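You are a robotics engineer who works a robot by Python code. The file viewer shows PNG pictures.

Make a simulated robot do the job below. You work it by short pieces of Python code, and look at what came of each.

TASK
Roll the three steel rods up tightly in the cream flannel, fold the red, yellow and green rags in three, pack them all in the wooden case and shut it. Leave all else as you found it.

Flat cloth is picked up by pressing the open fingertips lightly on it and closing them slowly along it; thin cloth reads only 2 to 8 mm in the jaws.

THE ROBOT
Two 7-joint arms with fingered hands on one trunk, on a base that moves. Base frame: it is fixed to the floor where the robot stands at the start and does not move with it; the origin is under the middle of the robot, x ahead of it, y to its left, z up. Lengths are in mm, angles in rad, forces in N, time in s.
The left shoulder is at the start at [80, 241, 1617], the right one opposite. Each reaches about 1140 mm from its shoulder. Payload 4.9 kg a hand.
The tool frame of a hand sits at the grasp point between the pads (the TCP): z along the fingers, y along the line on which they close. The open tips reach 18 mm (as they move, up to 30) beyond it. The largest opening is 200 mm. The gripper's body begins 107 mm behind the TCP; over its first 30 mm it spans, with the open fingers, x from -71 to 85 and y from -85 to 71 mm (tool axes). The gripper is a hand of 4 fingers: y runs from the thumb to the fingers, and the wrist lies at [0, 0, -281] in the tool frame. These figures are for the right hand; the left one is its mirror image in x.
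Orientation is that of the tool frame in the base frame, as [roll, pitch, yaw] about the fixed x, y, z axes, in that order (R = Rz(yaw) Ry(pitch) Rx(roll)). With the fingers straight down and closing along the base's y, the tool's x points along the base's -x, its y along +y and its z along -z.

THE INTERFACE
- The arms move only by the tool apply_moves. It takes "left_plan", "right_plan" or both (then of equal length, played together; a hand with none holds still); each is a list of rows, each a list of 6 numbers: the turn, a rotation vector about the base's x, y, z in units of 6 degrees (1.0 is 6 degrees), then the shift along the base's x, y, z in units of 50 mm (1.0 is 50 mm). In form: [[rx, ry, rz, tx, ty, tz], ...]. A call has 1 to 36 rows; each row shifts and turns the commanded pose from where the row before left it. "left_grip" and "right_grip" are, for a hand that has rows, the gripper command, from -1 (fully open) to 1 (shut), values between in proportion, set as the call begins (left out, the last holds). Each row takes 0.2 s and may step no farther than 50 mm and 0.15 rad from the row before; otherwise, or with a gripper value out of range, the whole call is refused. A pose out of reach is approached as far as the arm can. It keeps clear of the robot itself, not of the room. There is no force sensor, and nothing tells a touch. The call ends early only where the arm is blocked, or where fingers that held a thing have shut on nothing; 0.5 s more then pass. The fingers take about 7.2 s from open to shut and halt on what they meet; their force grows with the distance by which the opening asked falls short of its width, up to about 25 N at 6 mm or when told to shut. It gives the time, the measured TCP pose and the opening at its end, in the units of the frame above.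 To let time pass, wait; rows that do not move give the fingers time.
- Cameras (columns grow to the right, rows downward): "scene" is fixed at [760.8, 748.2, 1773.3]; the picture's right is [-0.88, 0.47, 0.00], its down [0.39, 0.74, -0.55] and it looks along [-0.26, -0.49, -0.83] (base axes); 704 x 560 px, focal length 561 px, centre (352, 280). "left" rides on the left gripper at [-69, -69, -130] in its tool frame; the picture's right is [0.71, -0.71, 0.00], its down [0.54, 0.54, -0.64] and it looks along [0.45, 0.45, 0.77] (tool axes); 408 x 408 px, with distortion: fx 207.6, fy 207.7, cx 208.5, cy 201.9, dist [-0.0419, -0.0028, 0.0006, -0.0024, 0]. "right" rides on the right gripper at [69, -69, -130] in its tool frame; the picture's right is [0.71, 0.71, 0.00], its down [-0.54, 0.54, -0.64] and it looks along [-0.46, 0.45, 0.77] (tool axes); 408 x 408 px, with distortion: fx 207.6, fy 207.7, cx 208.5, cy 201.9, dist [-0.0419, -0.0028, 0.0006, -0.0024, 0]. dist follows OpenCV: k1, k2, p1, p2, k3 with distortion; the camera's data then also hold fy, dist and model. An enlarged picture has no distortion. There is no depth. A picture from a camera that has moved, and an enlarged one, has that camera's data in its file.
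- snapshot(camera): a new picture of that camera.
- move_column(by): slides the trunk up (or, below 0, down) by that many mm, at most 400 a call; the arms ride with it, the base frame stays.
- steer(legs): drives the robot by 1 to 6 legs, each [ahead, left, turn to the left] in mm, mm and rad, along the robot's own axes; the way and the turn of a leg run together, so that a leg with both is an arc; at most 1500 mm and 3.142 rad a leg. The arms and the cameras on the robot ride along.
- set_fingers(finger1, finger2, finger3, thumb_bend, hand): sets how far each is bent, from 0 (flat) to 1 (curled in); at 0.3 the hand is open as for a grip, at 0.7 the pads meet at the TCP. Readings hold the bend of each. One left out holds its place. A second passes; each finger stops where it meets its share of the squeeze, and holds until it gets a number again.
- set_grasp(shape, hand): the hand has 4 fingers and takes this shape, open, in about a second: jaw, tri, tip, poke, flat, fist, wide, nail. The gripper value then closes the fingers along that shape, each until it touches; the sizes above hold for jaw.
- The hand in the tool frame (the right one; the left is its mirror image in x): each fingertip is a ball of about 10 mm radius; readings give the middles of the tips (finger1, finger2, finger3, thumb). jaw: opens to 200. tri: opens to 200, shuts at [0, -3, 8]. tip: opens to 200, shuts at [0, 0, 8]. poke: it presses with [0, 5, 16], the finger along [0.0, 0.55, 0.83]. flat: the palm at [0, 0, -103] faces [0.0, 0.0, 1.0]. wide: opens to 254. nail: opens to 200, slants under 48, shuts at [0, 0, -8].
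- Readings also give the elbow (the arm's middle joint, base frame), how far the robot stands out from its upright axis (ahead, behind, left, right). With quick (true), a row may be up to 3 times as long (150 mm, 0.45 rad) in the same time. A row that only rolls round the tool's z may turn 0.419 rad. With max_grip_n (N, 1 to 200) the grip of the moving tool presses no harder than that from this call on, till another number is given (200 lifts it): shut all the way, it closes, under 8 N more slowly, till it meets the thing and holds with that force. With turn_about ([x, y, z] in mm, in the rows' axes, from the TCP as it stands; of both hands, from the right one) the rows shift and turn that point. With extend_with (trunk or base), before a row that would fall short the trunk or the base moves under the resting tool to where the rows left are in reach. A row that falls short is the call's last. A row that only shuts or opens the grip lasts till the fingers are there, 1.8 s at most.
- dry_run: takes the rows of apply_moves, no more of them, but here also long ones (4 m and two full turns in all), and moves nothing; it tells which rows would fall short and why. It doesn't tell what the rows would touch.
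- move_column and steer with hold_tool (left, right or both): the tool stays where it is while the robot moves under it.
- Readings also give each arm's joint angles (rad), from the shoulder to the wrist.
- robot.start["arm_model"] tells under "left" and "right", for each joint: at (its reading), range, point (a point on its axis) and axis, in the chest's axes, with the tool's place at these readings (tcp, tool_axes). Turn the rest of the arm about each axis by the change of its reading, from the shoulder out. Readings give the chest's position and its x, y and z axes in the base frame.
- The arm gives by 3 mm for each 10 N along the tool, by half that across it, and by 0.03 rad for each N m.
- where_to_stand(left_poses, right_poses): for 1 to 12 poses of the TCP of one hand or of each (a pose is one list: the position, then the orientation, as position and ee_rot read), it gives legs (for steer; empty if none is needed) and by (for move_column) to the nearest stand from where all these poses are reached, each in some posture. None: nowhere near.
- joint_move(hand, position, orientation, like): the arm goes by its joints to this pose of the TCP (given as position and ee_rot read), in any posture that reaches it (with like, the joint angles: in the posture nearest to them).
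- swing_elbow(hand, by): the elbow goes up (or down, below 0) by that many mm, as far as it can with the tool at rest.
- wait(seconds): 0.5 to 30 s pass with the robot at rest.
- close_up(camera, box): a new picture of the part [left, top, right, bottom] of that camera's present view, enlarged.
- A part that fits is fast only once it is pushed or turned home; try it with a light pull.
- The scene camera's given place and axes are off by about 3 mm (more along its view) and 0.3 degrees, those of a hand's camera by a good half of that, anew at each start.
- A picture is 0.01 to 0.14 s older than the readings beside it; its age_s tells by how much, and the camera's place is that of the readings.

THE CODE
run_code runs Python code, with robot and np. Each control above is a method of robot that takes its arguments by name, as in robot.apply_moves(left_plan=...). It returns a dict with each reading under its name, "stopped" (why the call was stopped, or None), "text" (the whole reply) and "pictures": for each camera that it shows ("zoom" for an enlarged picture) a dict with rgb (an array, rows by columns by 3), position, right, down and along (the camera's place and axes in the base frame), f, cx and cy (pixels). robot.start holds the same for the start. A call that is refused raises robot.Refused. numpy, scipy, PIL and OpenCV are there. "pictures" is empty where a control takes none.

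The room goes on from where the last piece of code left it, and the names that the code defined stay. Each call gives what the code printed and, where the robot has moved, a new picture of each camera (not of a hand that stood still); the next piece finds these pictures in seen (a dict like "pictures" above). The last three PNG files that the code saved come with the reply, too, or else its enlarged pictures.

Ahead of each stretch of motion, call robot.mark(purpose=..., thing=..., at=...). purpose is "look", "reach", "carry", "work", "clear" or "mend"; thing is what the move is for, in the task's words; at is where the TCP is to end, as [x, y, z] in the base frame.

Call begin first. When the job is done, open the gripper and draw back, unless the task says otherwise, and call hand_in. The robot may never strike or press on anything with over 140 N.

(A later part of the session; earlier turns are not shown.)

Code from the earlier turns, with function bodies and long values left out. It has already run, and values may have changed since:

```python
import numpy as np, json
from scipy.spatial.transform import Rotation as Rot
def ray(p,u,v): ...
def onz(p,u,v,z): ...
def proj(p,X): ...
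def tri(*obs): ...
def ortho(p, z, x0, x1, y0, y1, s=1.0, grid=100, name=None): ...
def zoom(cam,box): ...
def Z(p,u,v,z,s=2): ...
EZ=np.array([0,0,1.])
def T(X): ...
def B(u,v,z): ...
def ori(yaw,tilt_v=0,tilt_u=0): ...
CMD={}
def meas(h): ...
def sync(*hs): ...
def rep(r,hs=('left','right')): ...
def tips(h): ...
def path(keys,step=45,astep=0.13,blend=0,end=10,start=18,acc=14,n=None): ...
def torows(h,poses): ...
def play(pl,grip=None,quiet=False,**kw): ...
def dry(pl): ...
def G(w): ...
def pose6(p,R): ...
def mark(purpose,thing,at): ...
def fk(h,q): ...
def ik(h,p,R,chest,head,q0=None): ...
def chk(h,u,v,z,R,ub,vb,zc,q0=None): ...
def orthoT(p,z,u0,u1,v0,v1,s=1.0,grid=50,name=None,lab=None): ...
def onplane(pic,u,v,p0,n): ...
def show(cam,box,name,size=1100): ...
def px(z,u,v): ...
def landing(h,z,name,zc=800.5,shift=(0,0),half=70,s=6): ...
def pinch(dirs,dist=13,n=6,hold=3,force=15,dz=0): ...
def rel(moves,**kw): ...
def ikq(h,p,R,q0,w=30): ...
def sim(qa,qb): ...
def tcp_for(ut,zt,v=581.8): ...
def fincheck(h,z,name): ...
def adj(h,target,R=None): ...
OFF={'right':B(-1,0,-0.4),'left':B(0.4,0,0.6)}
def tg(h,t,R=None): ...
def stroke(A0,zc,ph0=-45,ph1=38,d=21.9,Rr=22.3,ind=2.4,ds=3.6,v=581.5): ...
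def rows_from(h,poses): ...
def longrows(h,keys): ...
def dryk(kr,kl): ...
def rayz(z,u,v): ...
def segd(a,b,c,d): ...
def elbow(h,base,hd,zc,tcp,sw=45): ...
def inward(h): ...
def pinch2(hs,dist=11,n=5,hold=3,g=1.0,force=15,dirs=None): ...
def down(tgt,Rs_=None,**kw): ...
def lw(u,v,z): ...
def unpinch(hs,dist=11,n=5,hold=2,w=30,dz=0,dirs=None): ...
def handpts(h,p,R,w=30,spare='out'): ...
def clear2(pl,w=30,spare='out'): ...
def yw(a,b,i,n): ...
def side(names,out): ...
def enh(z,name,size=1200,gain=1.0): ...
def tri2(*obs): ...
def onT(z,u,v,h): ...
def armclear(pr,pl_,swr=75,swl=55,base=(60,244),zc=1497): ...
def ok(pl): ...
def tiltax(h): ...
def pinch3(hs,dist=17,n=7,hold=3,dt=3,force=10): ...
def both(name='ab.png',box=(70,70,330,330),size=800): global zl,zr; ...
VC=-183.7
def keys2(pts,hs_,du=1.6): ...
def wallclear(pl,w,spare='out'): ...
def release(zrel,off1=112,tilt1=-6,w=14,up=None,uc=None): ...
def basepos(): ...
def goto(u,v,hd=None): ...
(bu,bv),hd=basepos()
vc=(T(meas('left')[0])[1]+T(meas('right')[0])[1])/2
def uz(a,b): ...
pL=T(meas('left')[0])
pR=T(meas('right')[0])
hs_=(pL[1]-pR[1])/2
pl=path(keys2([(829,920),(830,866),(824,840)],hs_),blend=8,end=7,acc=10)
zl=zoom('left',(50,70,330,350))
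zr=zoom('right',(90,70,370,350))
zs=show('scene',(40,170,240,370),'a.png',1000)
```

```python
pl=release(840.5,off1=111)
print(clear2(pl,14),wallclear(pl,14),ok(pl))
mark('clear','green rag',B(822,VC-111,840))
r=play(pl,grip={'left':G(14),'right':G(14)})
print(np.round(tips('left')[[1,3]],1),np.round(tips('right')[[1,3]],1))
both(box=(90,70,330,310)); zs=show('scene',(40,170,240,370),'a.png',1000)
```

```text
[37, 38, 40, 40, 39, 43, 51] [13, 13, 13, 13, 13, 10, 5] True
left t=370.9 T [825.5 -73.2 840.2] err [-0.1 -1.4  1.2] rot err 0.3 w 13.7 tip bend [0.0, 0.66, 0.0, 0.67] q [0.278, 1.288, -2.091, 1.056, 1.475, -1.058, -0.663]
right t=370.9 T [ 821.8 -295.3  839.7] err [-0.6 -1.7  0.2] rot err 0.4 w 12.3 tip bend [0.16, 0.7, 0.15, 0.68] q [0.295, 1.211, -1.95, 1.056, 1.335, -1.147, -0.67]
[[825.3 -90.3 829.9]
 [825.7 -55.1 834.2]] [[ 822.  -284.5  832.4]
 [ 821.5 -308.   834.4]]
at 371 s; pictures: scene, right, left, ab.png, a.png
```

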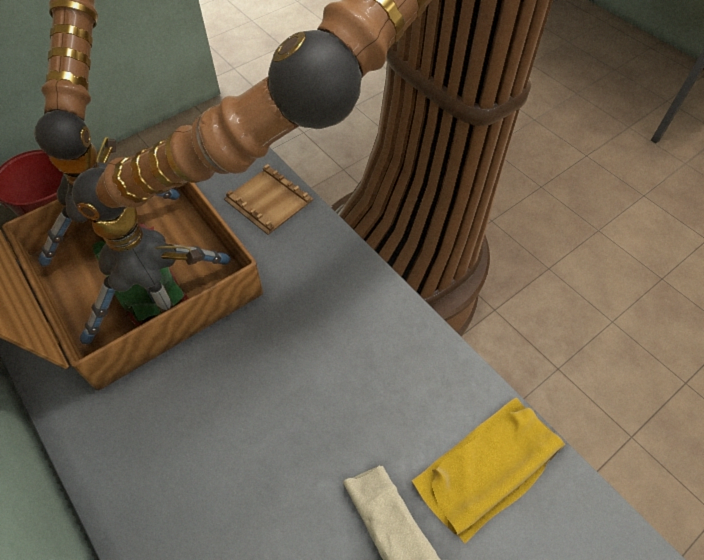

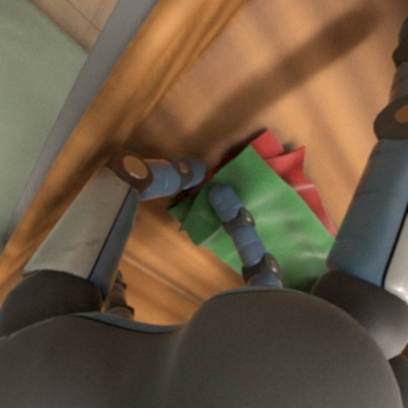

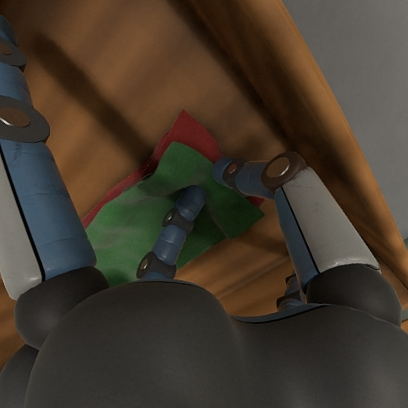

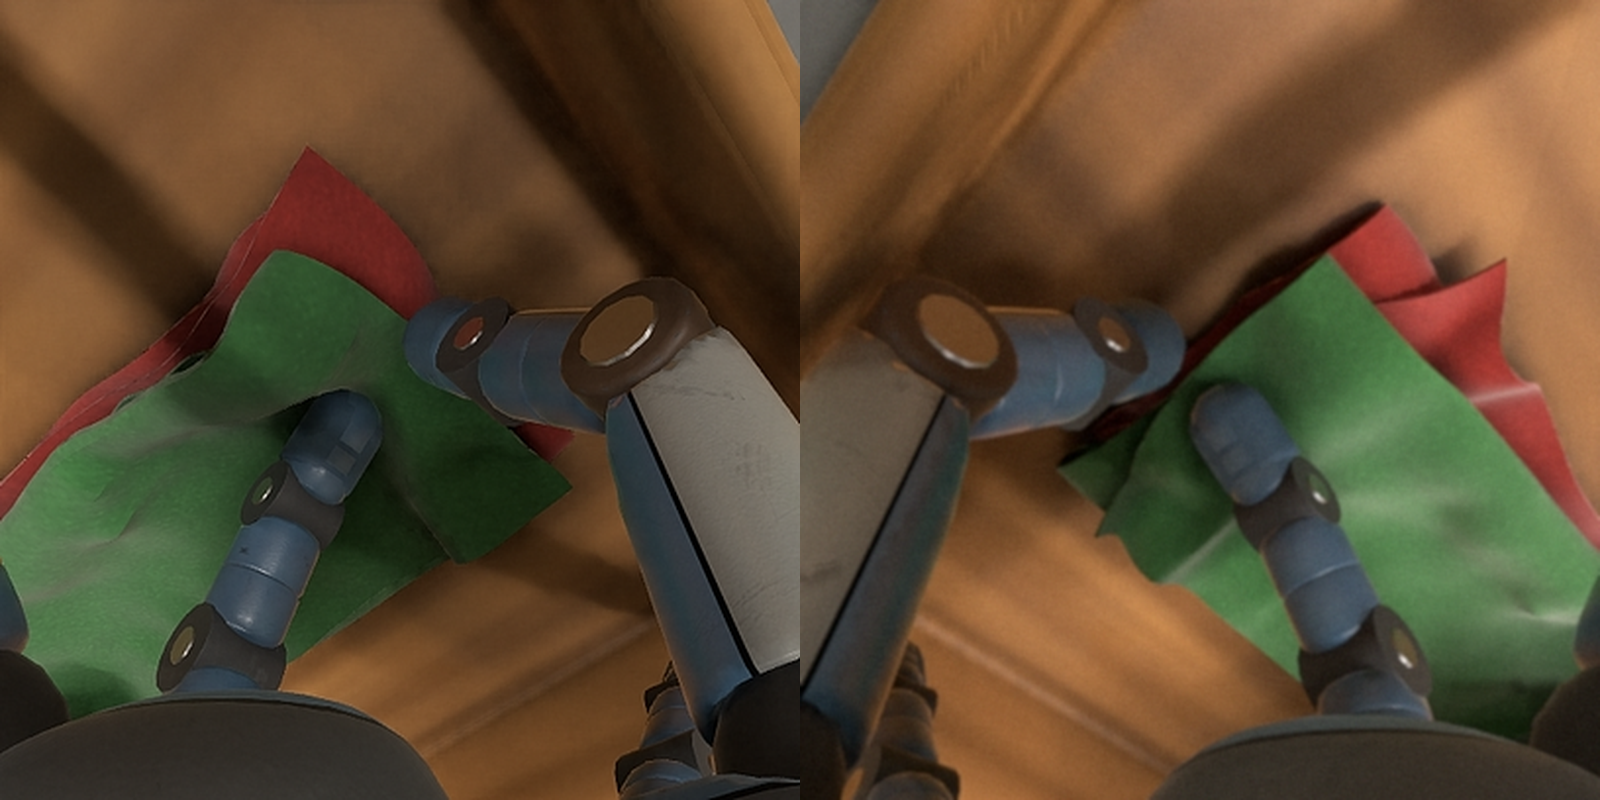

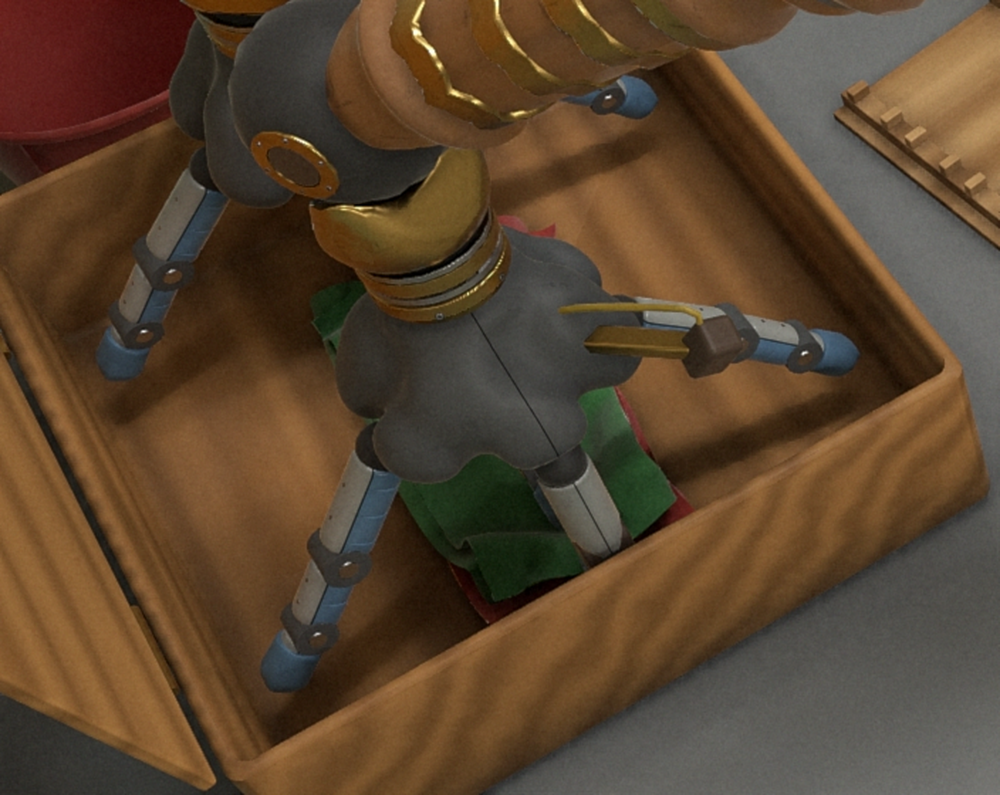

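```python
print(r['text'][:2500])
both(box=(0,0,408,408)); zs=show('scene',(20,150,240,370),'a.png',1000)
```

```text
t: 370.9
left_position: [825.8, 70.1, 840.2]
left_ee_rot: [-3.039, -0.005, 0.175]
left_grip_width: 13.7
left_shape: tip
left_bend: [0.0, 0.66, 0.0, 0.67]
left_fingertips: [[-146.0, -0.2, -12.2], [-0.3, 18.0, 8.5], [145.2, -0.5, -12.1], [0.2, -17.4, 7.8]]
left_joint angles: [0.278, 1.288, -2.091, 1.056, 1.475, -1.058, -0.663]
left_elbow: [531.0, 226.0, 1352.0]
right_position: [860.4, -149.3, 839.7]
right_ee_rot: [-3.042, 0.005, -2.967]
right_grip_width: 12.3
right_shape: tip
right_bend: [0.16, 0.7, 0.15, 0.68]
right_fingertips: [[130.3, 0.3, -0.7], [-0.2, 11.5, 6.2], [-130.8, 0.2, -1.9], [0.3, -12.1, 6.5]]
right_joint angles: [0.295, 1.211, -1.95, 1.056, 1.335, -1.147, -0.67]
right_elbow: [630.0, -413.0, 1325.0]
left joints allow a turn about the tool's z of: [2.269, -3.665]
right joints allow a turn about the tool's z of: [3.84, -2.269]
trunk travel left (down, up): [-514.0, 326.0]
robot x, y, heading: [95.8, -177.4, 0.172]
stands out: [920.0, 300.0, 420.0, 410.0]
chest position: [104.2, -174.5, 1496.7]
chest axes: [[0.9855, 0.1698, -0.0057], [-0.1698, 0.9855, 0.0], [0.0057, 0.0009, 1.0]]
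at 371 s; pictures: ab.png, a.png
```

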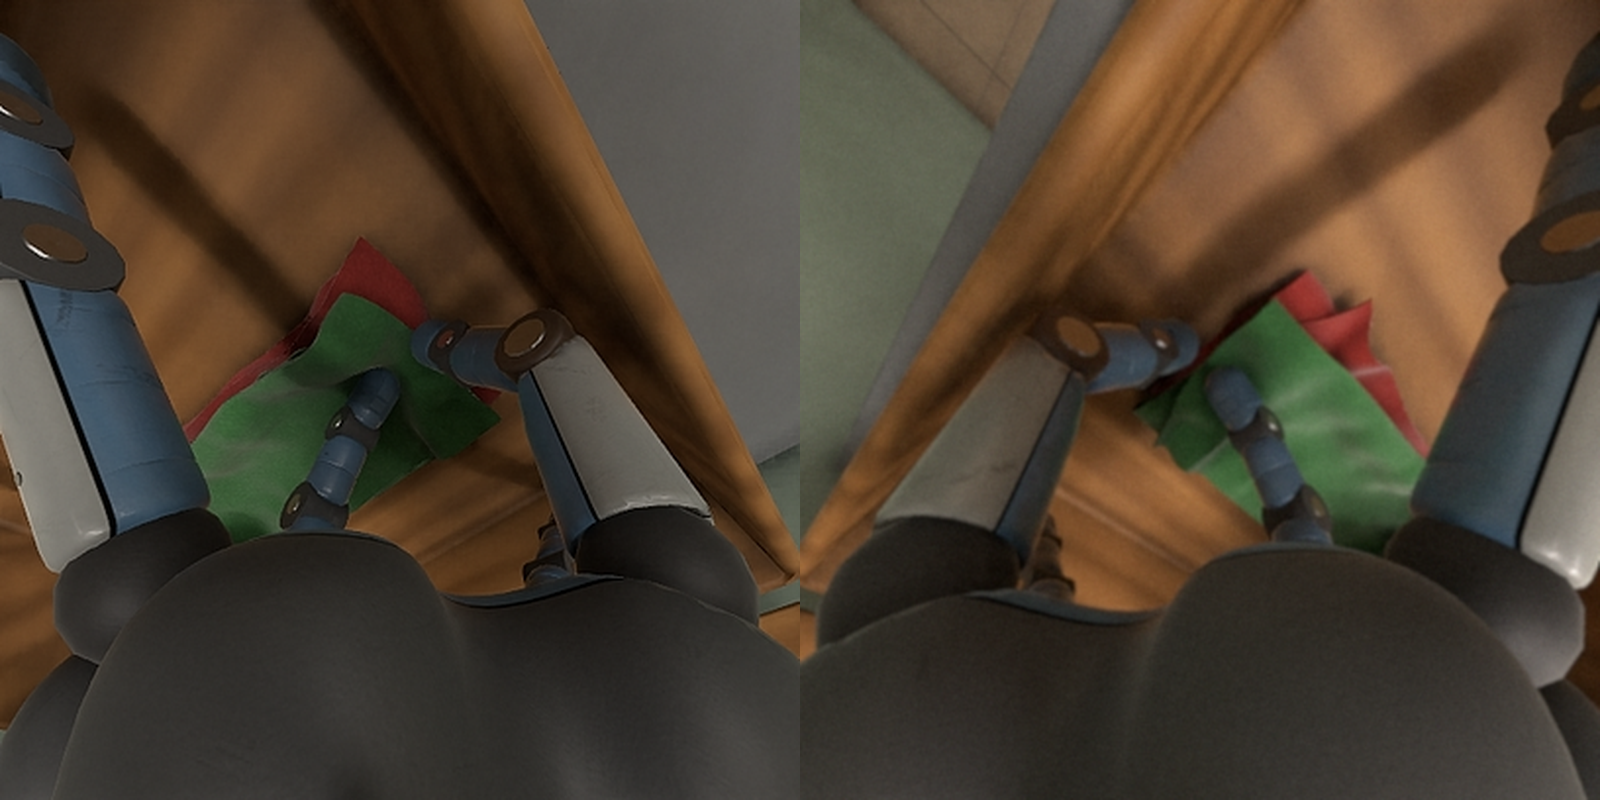

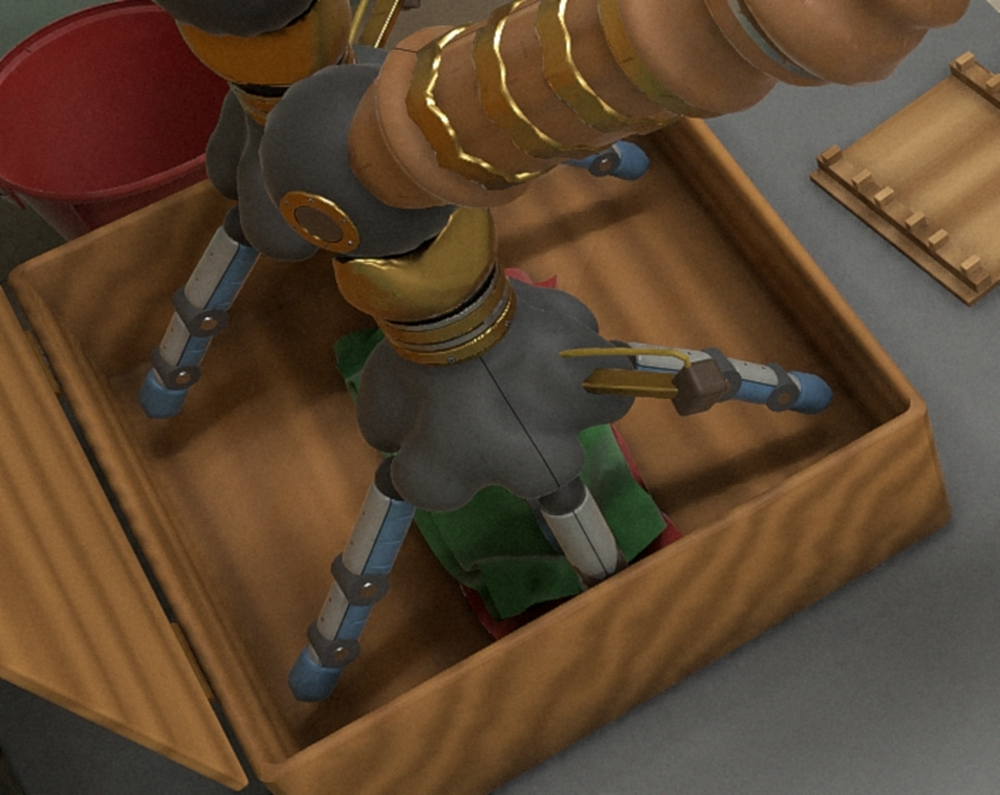

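```python
pl=path({'left':[(CMD['left'][0]+B(0,5,5),ori(-180,0,12)),(CMD['left'][0]+B(0,4,35),ori(-180,0,9)),(CMD['left'][0]+B(0,-9,108),ori(-180,0,0))],
         'right':[(CMD['right'][0]+B(0,1,8),ori(0,0,-5)),(CMD['right'][0]+B(0,4,35),ori(0,0,-4)),(CMD['right'][0]+B(0,9,108),ori(0,0,0))]},start=14,acc=10)
print(clear2(pl,14),wallclear(pl,14),[np.round(T(p)[1:]).tolist() for p,_ in pl['left']])
mark('clear','green rag',pl['right'][-1][0])
r=play(pl)
zl=zoom('left',(50,50,330,330)); zr=zoom('right',(90,50,370,330))
orthoT(zl,820,730,920,-260,-30,4,grid=20,name='a.png'); orthoT(zr,820,730,920,-340,-110,4,grid=20,name='b.png'); side(['a.png','b.png'],'ab.png')
zs=show('scene',(40,170,240,370),'c.png',1000); show('left',(130,70,270,210),'a.png',900)
```

```text
[48, 42, 47, 53, 58, 62, 63] [6, 6, 13, 13, 43, 999, 999] [[-70.0, 841.0], [-68.0, 843.0], [-68.0, 867.0], [-72.0, 899.0], [-77.0, 923.0], [-79.0, 939.0], [-81.0, 947.0]]
left t=373.1 T [825.7 -82.1 948.3] err [ 0.1 -1.3  1.3] rot err 0.3 w 13.7 tip bend [0.0, 0.67, 0.0, 0.67] q [0.403, 1.436, -2.018, 1.3, 1.545, -1.103, -0.632]
right t=373.1 T [ 822.  -285.6  948.3] err [-0.4 -0.9  0.8] rot err 0.2 w 14.8 tip bend [0.0, 0.67, 0.0, 0.67] q [0.426, 1.326, -1.861, 1.302, 1.393, -1.227, -0.632]
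at 373 s; pictures: scene, right, left, ab.png, c.png, a.png
```

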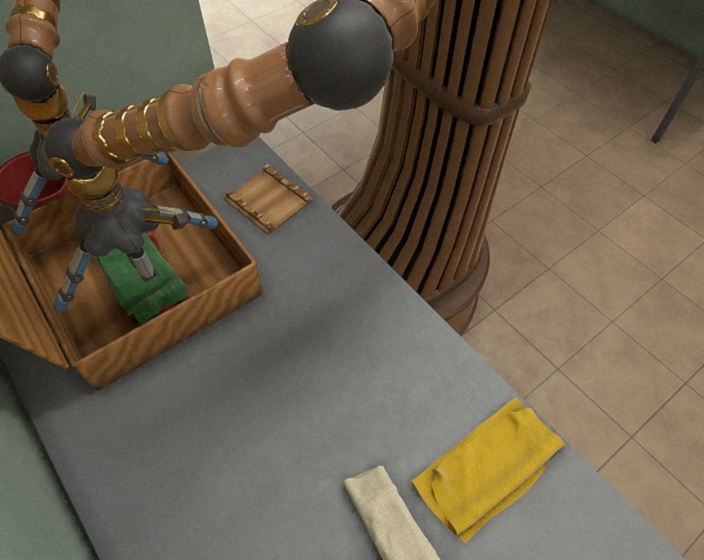

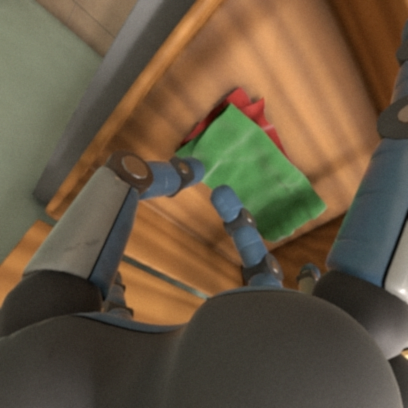

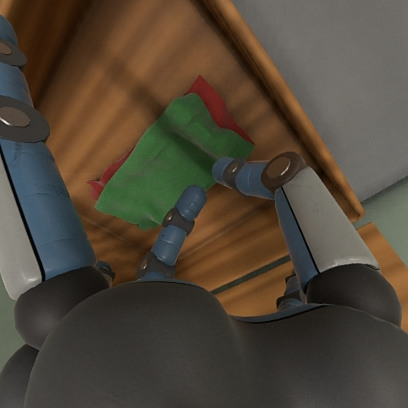

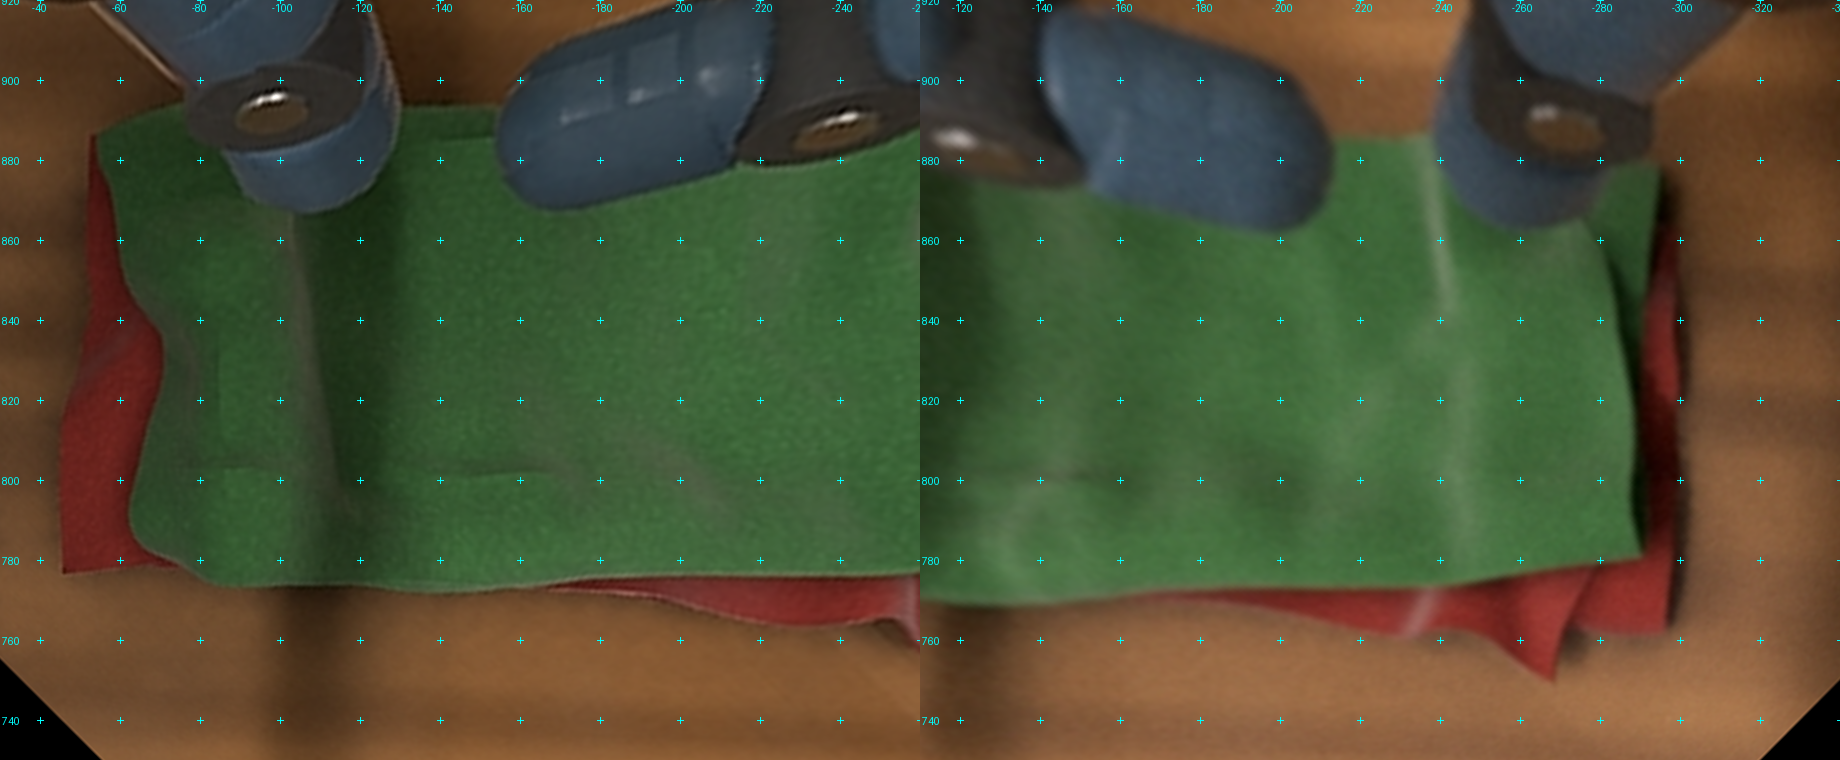

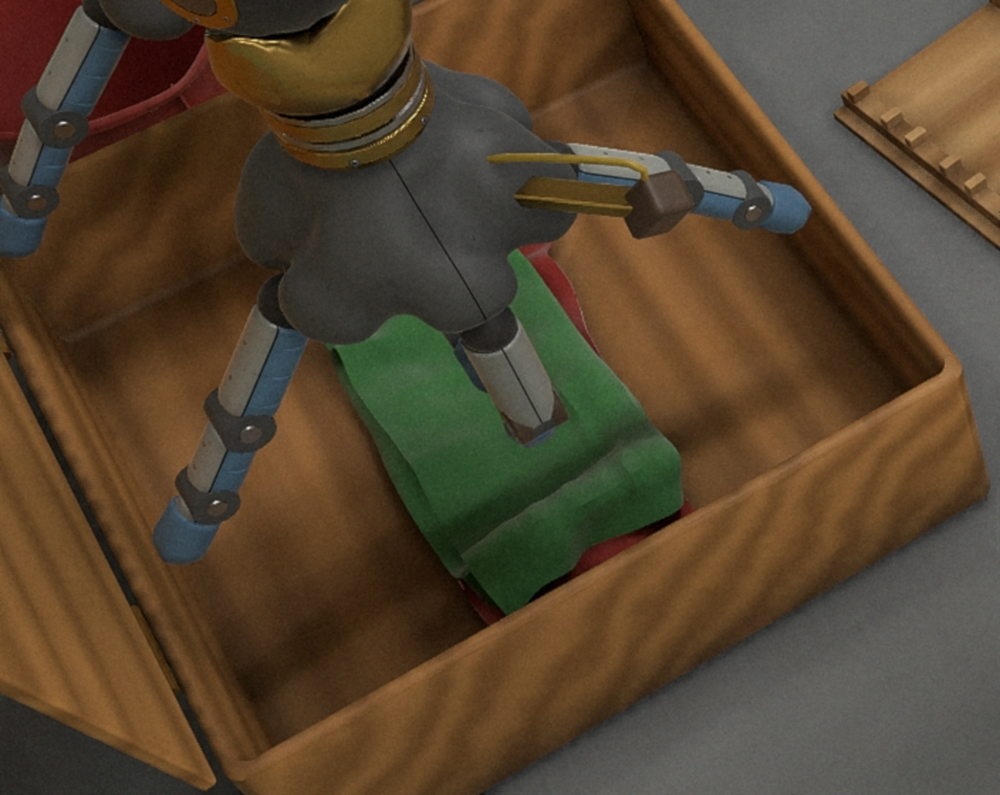

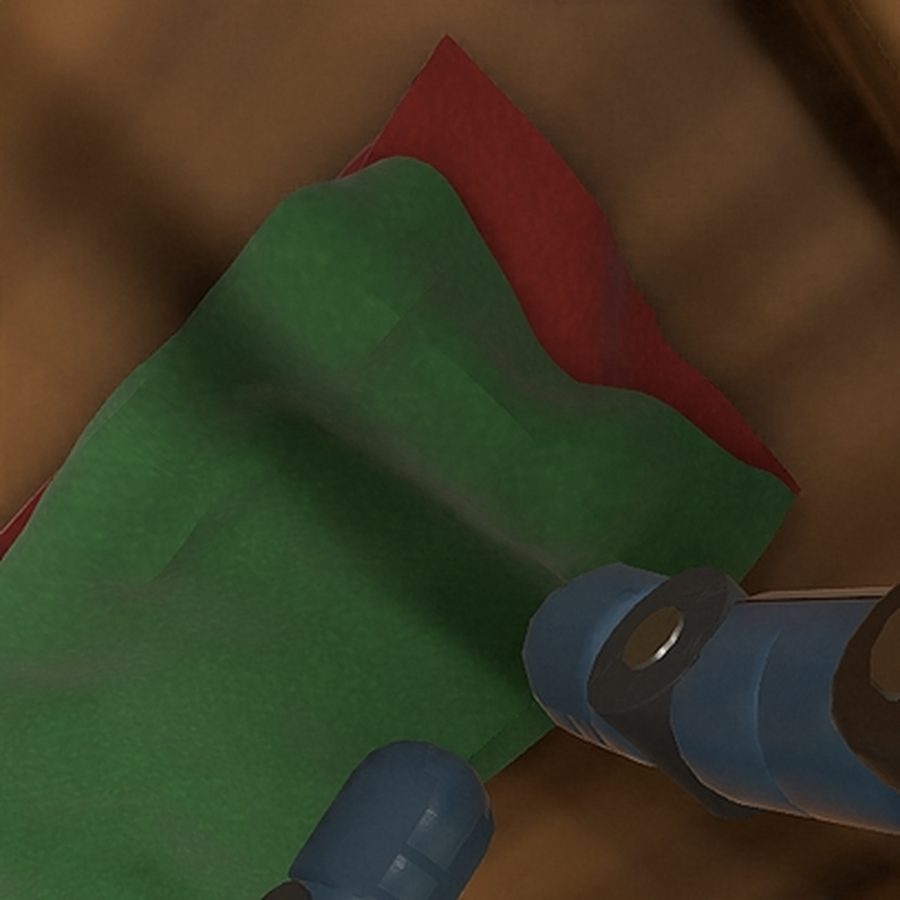

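```python
def pair(c,th,half,tilt):
    t=np.radians(th); d=np.array([-np.sin(t),np.cos(t),0]); Rz=Rot.from_rotvec(EZ*t); c=np.array(c,float)
    return {'left':(B(*(c+half*d))-OFF['left'],Rz*ori(-180,0,-tilt)),'right':(B(*(c-half*d))-OFF['right'],Rz*ori(0,0,tilt))}
def pairkeys(lst):
    ps=[pair(*a) for a in lst]; return {h:[p[h] for p in ps] for h in ('left','right')}
mark('reach','yellow rag',B(427,541,818.2))
goto(25,630)
c0=(T(meas('left')[0])+T(meas('right')[0]))/2; print(c0)
ks=[]
for f in np.linspace(0,1,7)[1:]:
    g=min(1,f/0.85); c=c0+(np.array([530,541,0])-c0)*g; c[2]=948+(833-948)*f**2.2
    ks.append((c,-90*g,103,3))
pl=path(pairkeys(ks),blend=10,end=8)
(bu,bv),_=basepos()
print(len(pl['left']),clear2(pl,40),ok(pl))
print([int(armclear(T(a[0]),T(b[0]),base=(bu,bv))) for a,b in zip(pl['right'],pl['left'])])
print([np.round(T(p)).tolist() for p,_ in pl['left']]); print([np.round(T(p)).tolist() for p,_ in pl['right']])
```

```text
None [ 29.7 630.9] 0.171 [array([791.3, 735.9, 947.8]), array([787.1, 531.7, 947.6])]
[789.2 633.8 947.7]
16 [49, 51, 54, 55, 55, 56, 54, 55, 55, 54, 55, 54, 54, 56, 56, 56] True
[99, 99, 100, 100, 99, 101, 99, 100, 98, 95, 92, 86, 80, 76, 74, 74]
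[[788.0, 732.0, 947.0], [782.0, 726.0, 947.0], [773.0, 717.0, 946.0], [764.0, 706.0, 943.0], [755.0, 694.0, 940.0], [746.0, 681.0, 937.0], [735.0, 665.0, 931.0], [724.0, 649.0, 925.0], [711.0, 632.0, 918.0], [697.0, 614.0, 909.0], [683.0, 595.0, 900.0], [665.0, 576.0, 889.0], [647.0, 557.0, 877.0], [636.0, 545.0, 859.0], [634.0, 542.0, 840.0], [633.0, 541.0, 832.0]]
[[775.0, 529.0, 947.0], [752.0, 525.0, 947.0], [721.0, 519.0, 946.0], [690.0, 516.0, 944.0], [659.0, 514.0, 941.0], [628.0, 513.0, 938.0], [598.0, 514.0, 932.0], [569.0, 516.0, 926.0], [542.0, 519.0, 919.0], [516.0, 522.0, 910.0], [490.0, 526.0, 901.0], [467.0, 531.0, 890.0], [445.0, 536.0, 878.0], [432.0, 539.0, 860.0], [429.0, 540.0, 841.0], [428.0, 541.0, 833.0]]
at 378 s; pictures: scene, right, left
```

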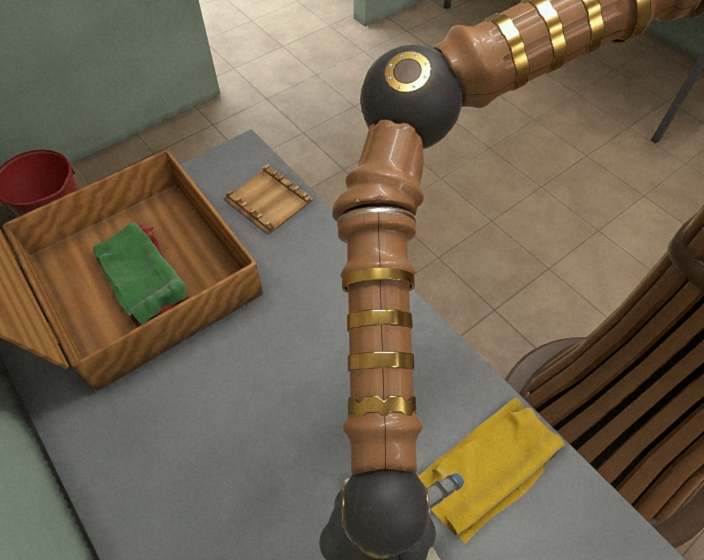

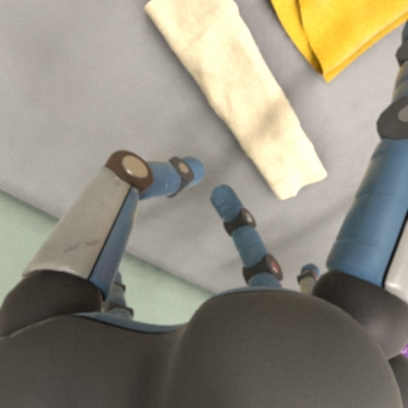

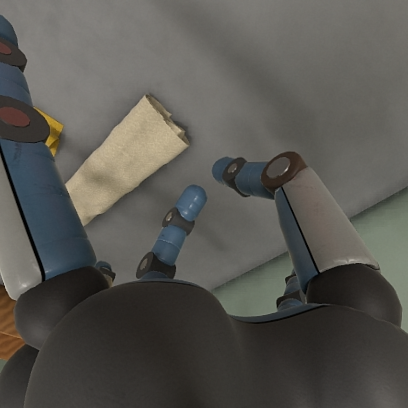

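```python
ROLL_L=show('left',(50,70,230,250),'a.png',900); ROLL_R=show('right',(130,0,340,210),'b.png',900)
r=play(pl,grip={'left':G(40),'right':G(40)})
print(np.round(tips('left')[[1,3]],1),np.round(tips('right')[[1,3]],1))
zl=zoom('left',[110,90,310,290]); zr=zoom('right',[110,90,310,290])
landing('left',zl,'a.png',zc=802,half=70,s=5); landing('right',zr,'b.png',zc=802,half=70,s=5)
side(['a.png','b.png'],'ab.png'); both('c.png',box=(110,80,310,280))
```

```text
left t=381.7 T [631.9 541.8 832.4] err [-0.7  0.8  0. ] rot err 0.2 w 39.8 tip bend [0.0, 0.62, 0.0, 0.62] q [0.091, 1.264, -2.086, 1.311, 1.424, -1.019, -1.803]
right t=381.7 T [426.8 540.9 833.9] err [-0.8  0.4  0.5] rot err 0.4 w 38.7 tip bend [0.0, 0.62, 0.0, 0.62] q [0.935, 0.892, -2.236, 2.079, 0.613, -1.45, 1.443]
[[601.4 542.1 826.2]
 [661.1 542.1 823.3]] [[457.2 541.2 827. ]
 [397.  541.8 824.4]]
at 382 s; pictures: scene, right, left, b.png, ab.png, c.png
```

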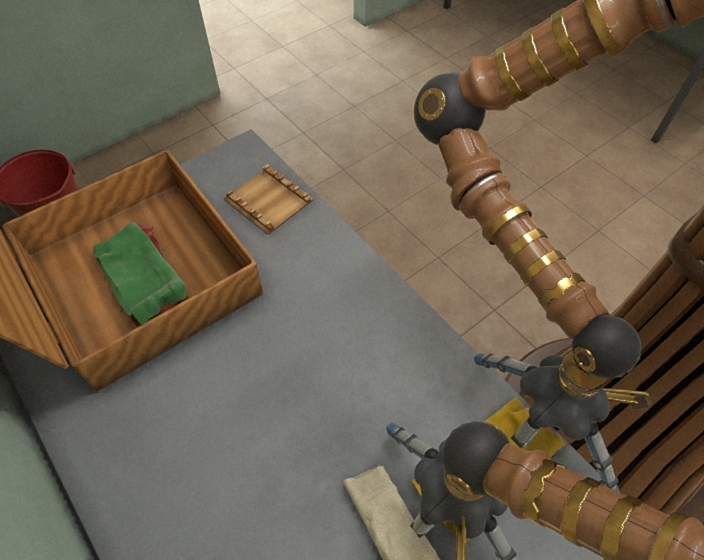

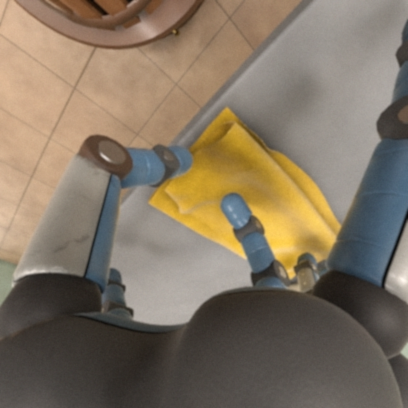

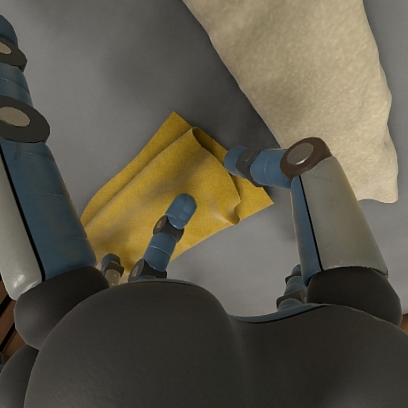

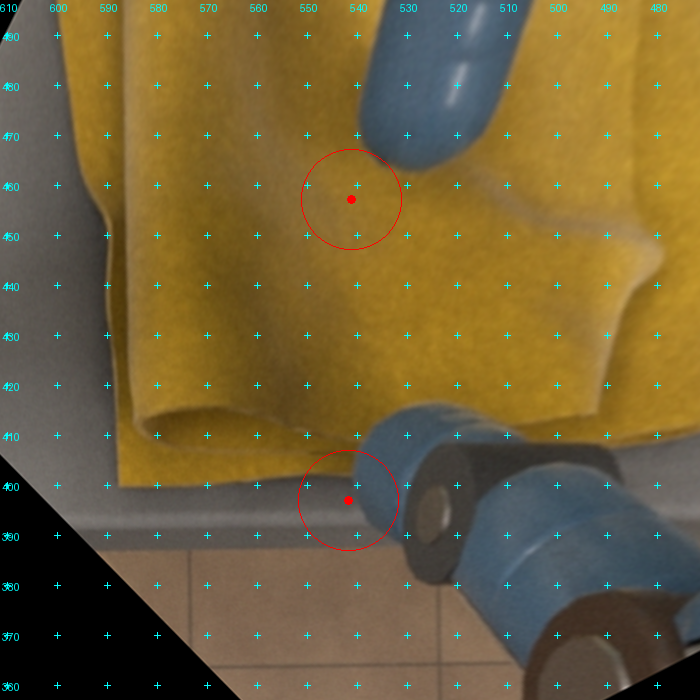

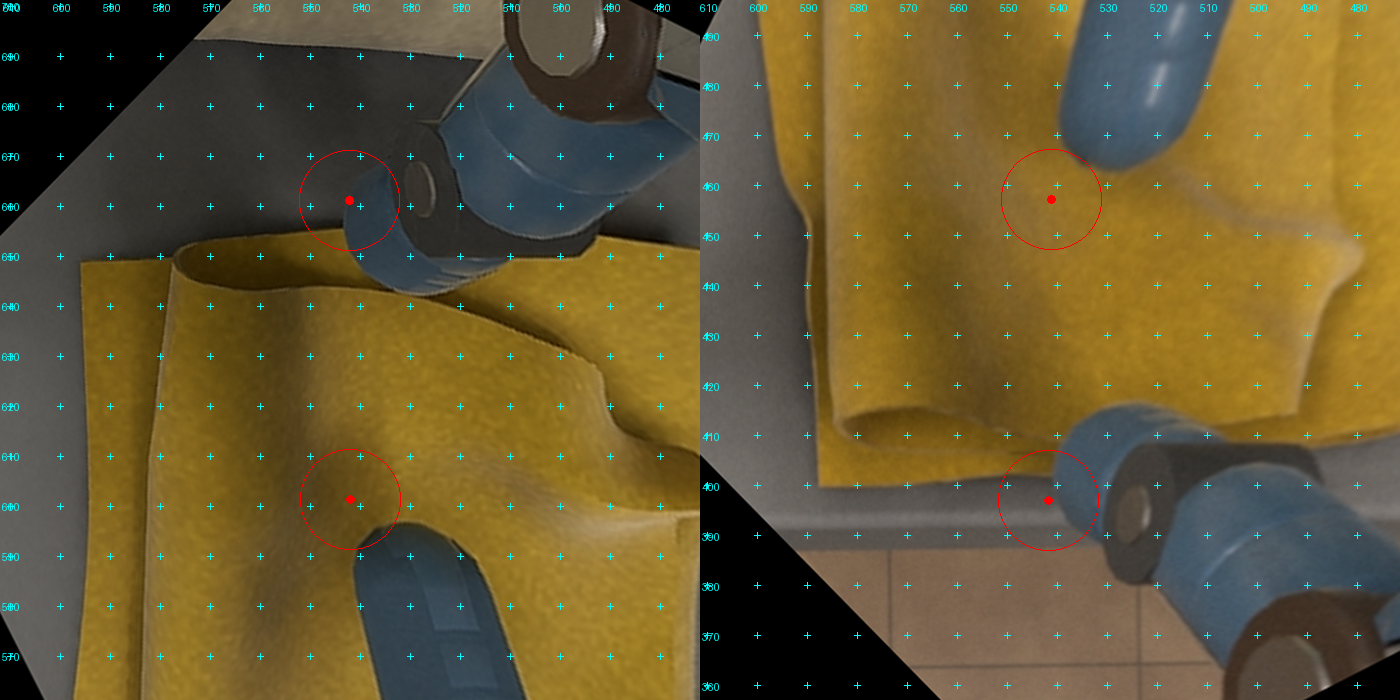

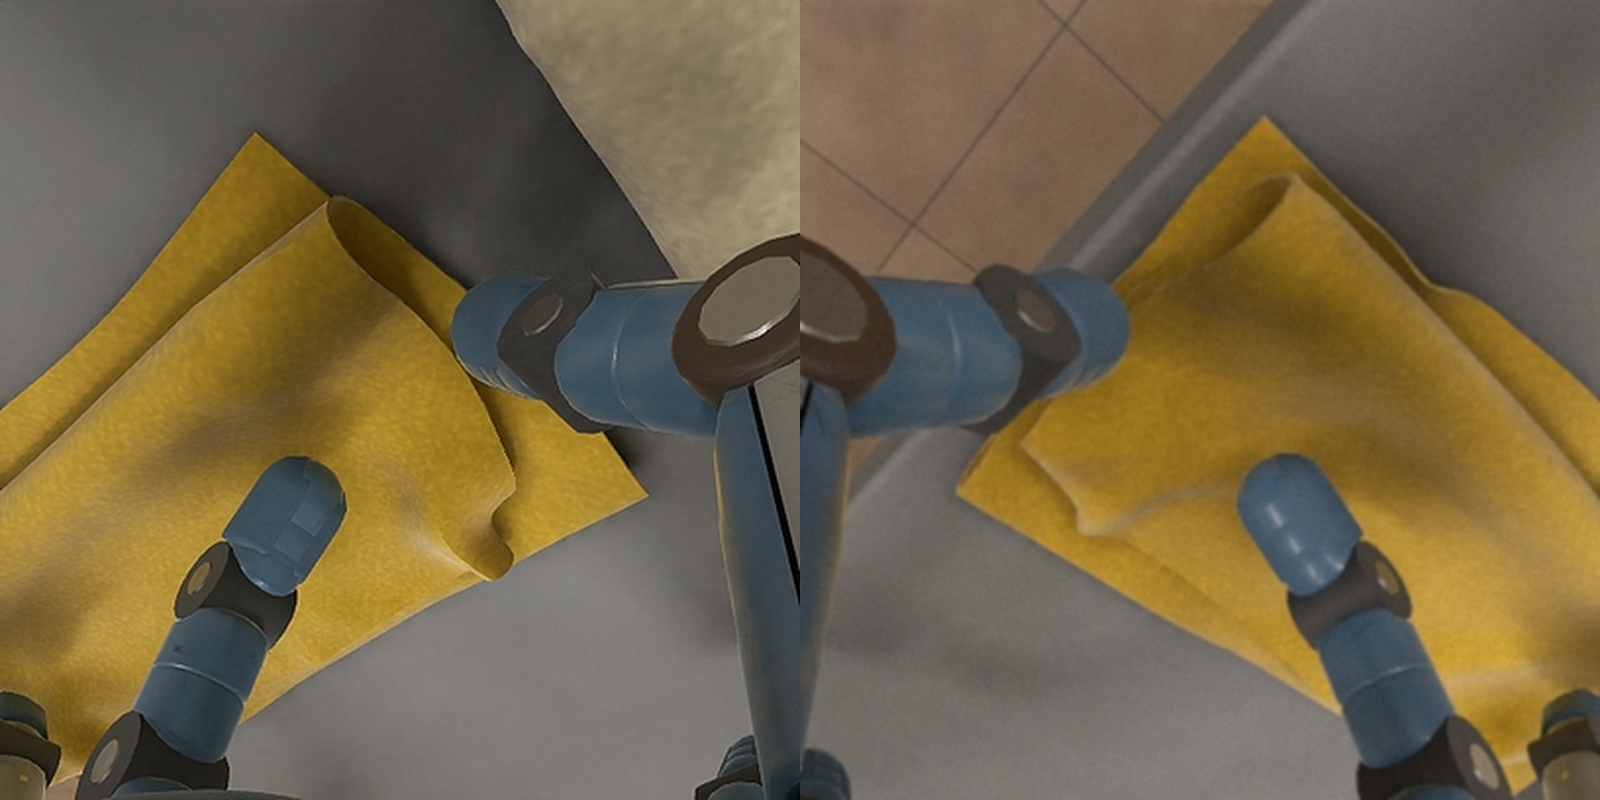

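```python
r=down({'left':(631.5,542,818.3),'right':(427.5,542,818.3)},n=3)
print(np.round(tips('left')[[1,3]],1),np.round(tips('right')[[1,3]],1))
r=pinch3(['left','right'])
print(np.round(tips('left')[[1,3]],1),np.round(tips('right')[[1,3]],1))
mark('carry','yellow rag',B(825,VC-85,848))
r=play(rel({'left':[(0,0,32)],'right':[(0,0,32)]},n=3))
both(box=(90,70,330,310)); zs=show('scene',(400,380,580,560),'a.png',1000)
```

```text
left t=382.8 T [631.8 541.2 820.7] err [-0.4  0.1  2.4] rot err 0.3 w 40.0 tip bend [0.0, 0.62, 0.0, 0.62] q [0.084, 1.243, -2.087, 1.285, 1.412, -1.009, -1.81]
right t=382.8 T [426.9 541.7 820.2] err [-1.4  0.1  2.4] rot err 0.4 w 39.1 tip bend [0.0, 0.62, 0.0, 0.62] q [0.934, 0.88, -2.246, 2.046, 0.604, -1.426, 1.433]
[[601.4 541.5 814.3]
 [660.6 541.5 810.7]] [[457.4 542.2 813.3]
 [399.5 542.1 810.7]]
clear [70, 65, 61, 57, 53, 50, 46, 46, 46, 46]
left t=385.3 T [615.6 541.1 821.9] err [ 0.5 -0.1  3.6] rot err 0.3 w 0.0 tip bend [0.16, 0.69, 0.16, 0.7] q [0.086, 1.236, -2.079, 1.279, 1.471, -1.03, -1.85]
right t=385.3 T [443.3 542.2 821.9] err [-2.1  0.6  4.1] rot err 0.3 w 0.0 tip bend [0.18, 0.69, 0.18, 0.7] q [0.927, 0.881, -2.243, 2.04, 0.553, -1.415, 1.438]
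[[605.1 540.2 812.5]
 [624.7 541.4 811.6]] [[454.8 541.3 812.2]
 [432.7 541.3 811.3]]
left t=386.3 T [614.8 541.5 851.3] err [-0.4  0.3  1. ] rot err 0.3 w 0.0 tip bend [0.26, 0.69, 0.21, 0.7] q [0.108, 1.286, -2.073, 1.356, 1.482, -1.052, -1.812]
right t=386.3 T [444.5 541.5 850.4] err [-0.9 -0.1  0.6] rot err 0.1 w 0.0 tip bend [0.26, 0.69, 0.26, 0.7] q [0.925, 0.908, -2.217, 2.107, 0.576, -1.466, 1.457]
at 386 s; pictures: scene, right, left, ab.png, a.png
```

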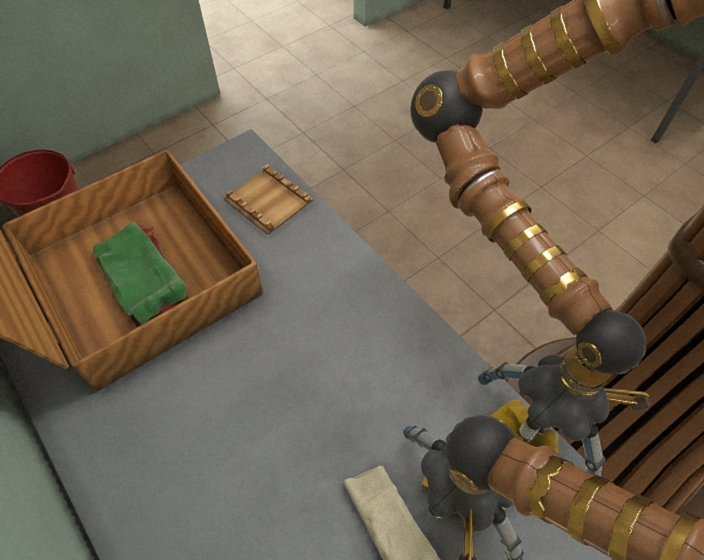

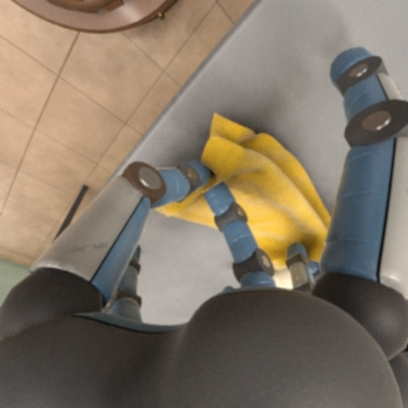

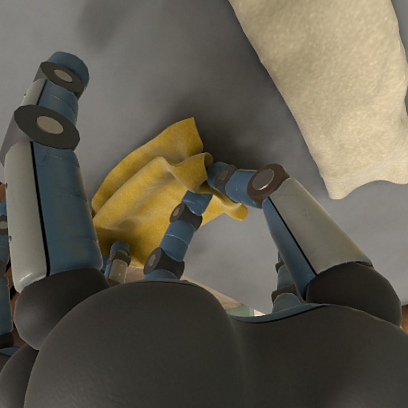

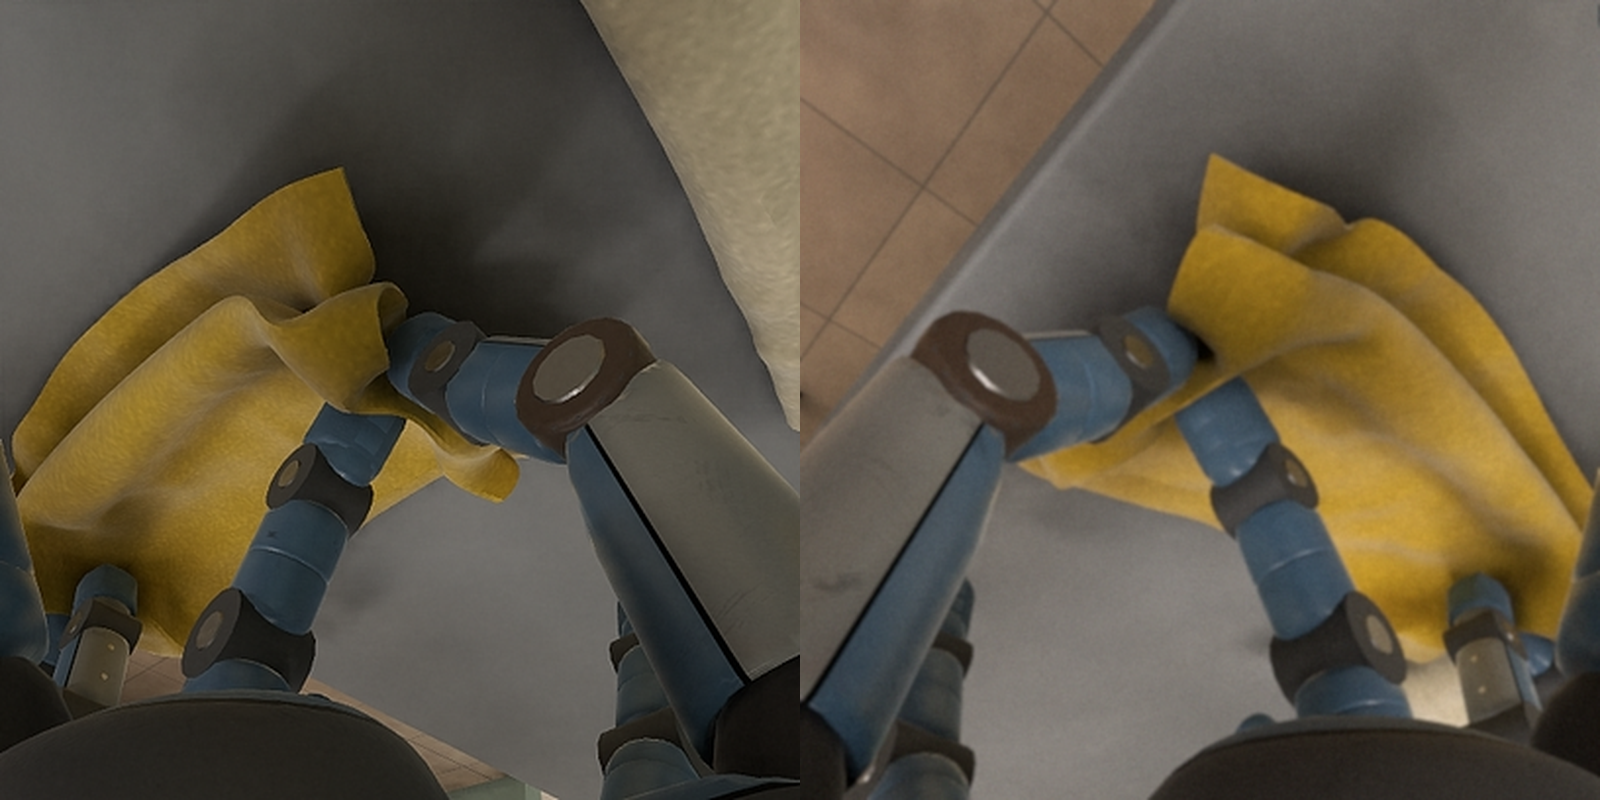

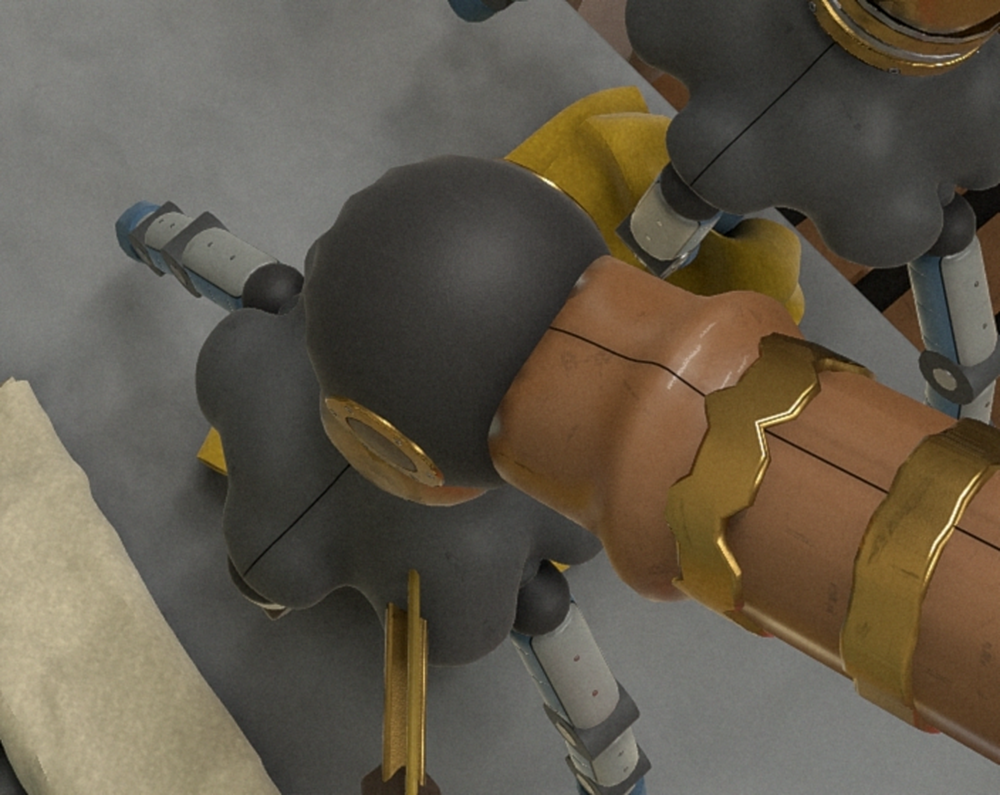

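```python
pl_,pr_=CMD['left'][0],CMD['right'][0]; cB=(pl_+pr_)/2; c0=T(cB)
(bu,bv),_=basepos()
def rigid(cT,th):
    Rz=Rot.from_rotvec(EZ*np.radians(th))
    return {h:(B(*cT)+Rz.apply(CMD[h][0]-cB),Rz*CMD[h][1]) for h in ('left','right')}
ks=[rigid(c0+[0,0,45],0)]
for f in np.linspace(0,1,7)[1:]:
    c=c0+(np.array([785,bv,0])-c0)*f; c[2]=c0[2]+45+(1000-c0[2]-45)*(1-(1-f)**1.6)
    ks.append(rigid(c,89*f))
pl=path({h:[k[h] for k in ks] for h in ('left','right')},blend=12,step=40,astep=0.11)
print(len(pl['left']),clear2(pl,0,'in'),ok(pl))
print([int(armclear(T(a[0]),T(b[0]),base=(bu,bv))) for a,b in zip(pl['right'],pl['left'])])
print([round(float(np.linalg.norm(a[0]-b[0])),1) for a,b in zip(pl['right'],pl['left'])])
print([np.round(T(p)).tolist() for p,_ in pl['left']])
```

```text
18 [53, 53, 52, 52, 52, 52, 52, 52, 52, 52, 52, 52, 52, 52, 52, 52, 52, 53] True
[47, 49, 52, 57, 60, 62, 64, 64, 65, 64, 64, 65, 64, 65, 64, 64, 65, 65]
[169.9, 169.5, 168.5, 169.0, 168.8, 168.6, 169.3, 168.5, 169.1, 168.8, 168.6, 169.2, 168.5, 169.1, 168.7, 168.6, 169.4, 169.9]
[[615.0, 541.0, 867.0], [618.0, 544.0, 893.0], [632.0, 557.0, 907.0], [648.0, 572.0, 917.0], [663.0, 586.0, 927.0], [677.0, 601.0, 937.0], [690.0, 615.0, 946.0], [702.0, 628.0, 954.0], [714.0, 641.0, 963.0], [725.0, 653.0, 970.0], [735.0, 664.0, 977.0], [745.0, 676.0, 983.0], [754.0, 685.0, 988.0], [763.0, 695.0, 993.0], [772.0, 703.0, 996.0], [780.0, 710.0, 998.0], [785.0, 714.0, 1000.0], [787.0, 716.0, 1000.0]]
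at 386 s; pictures: scene
```

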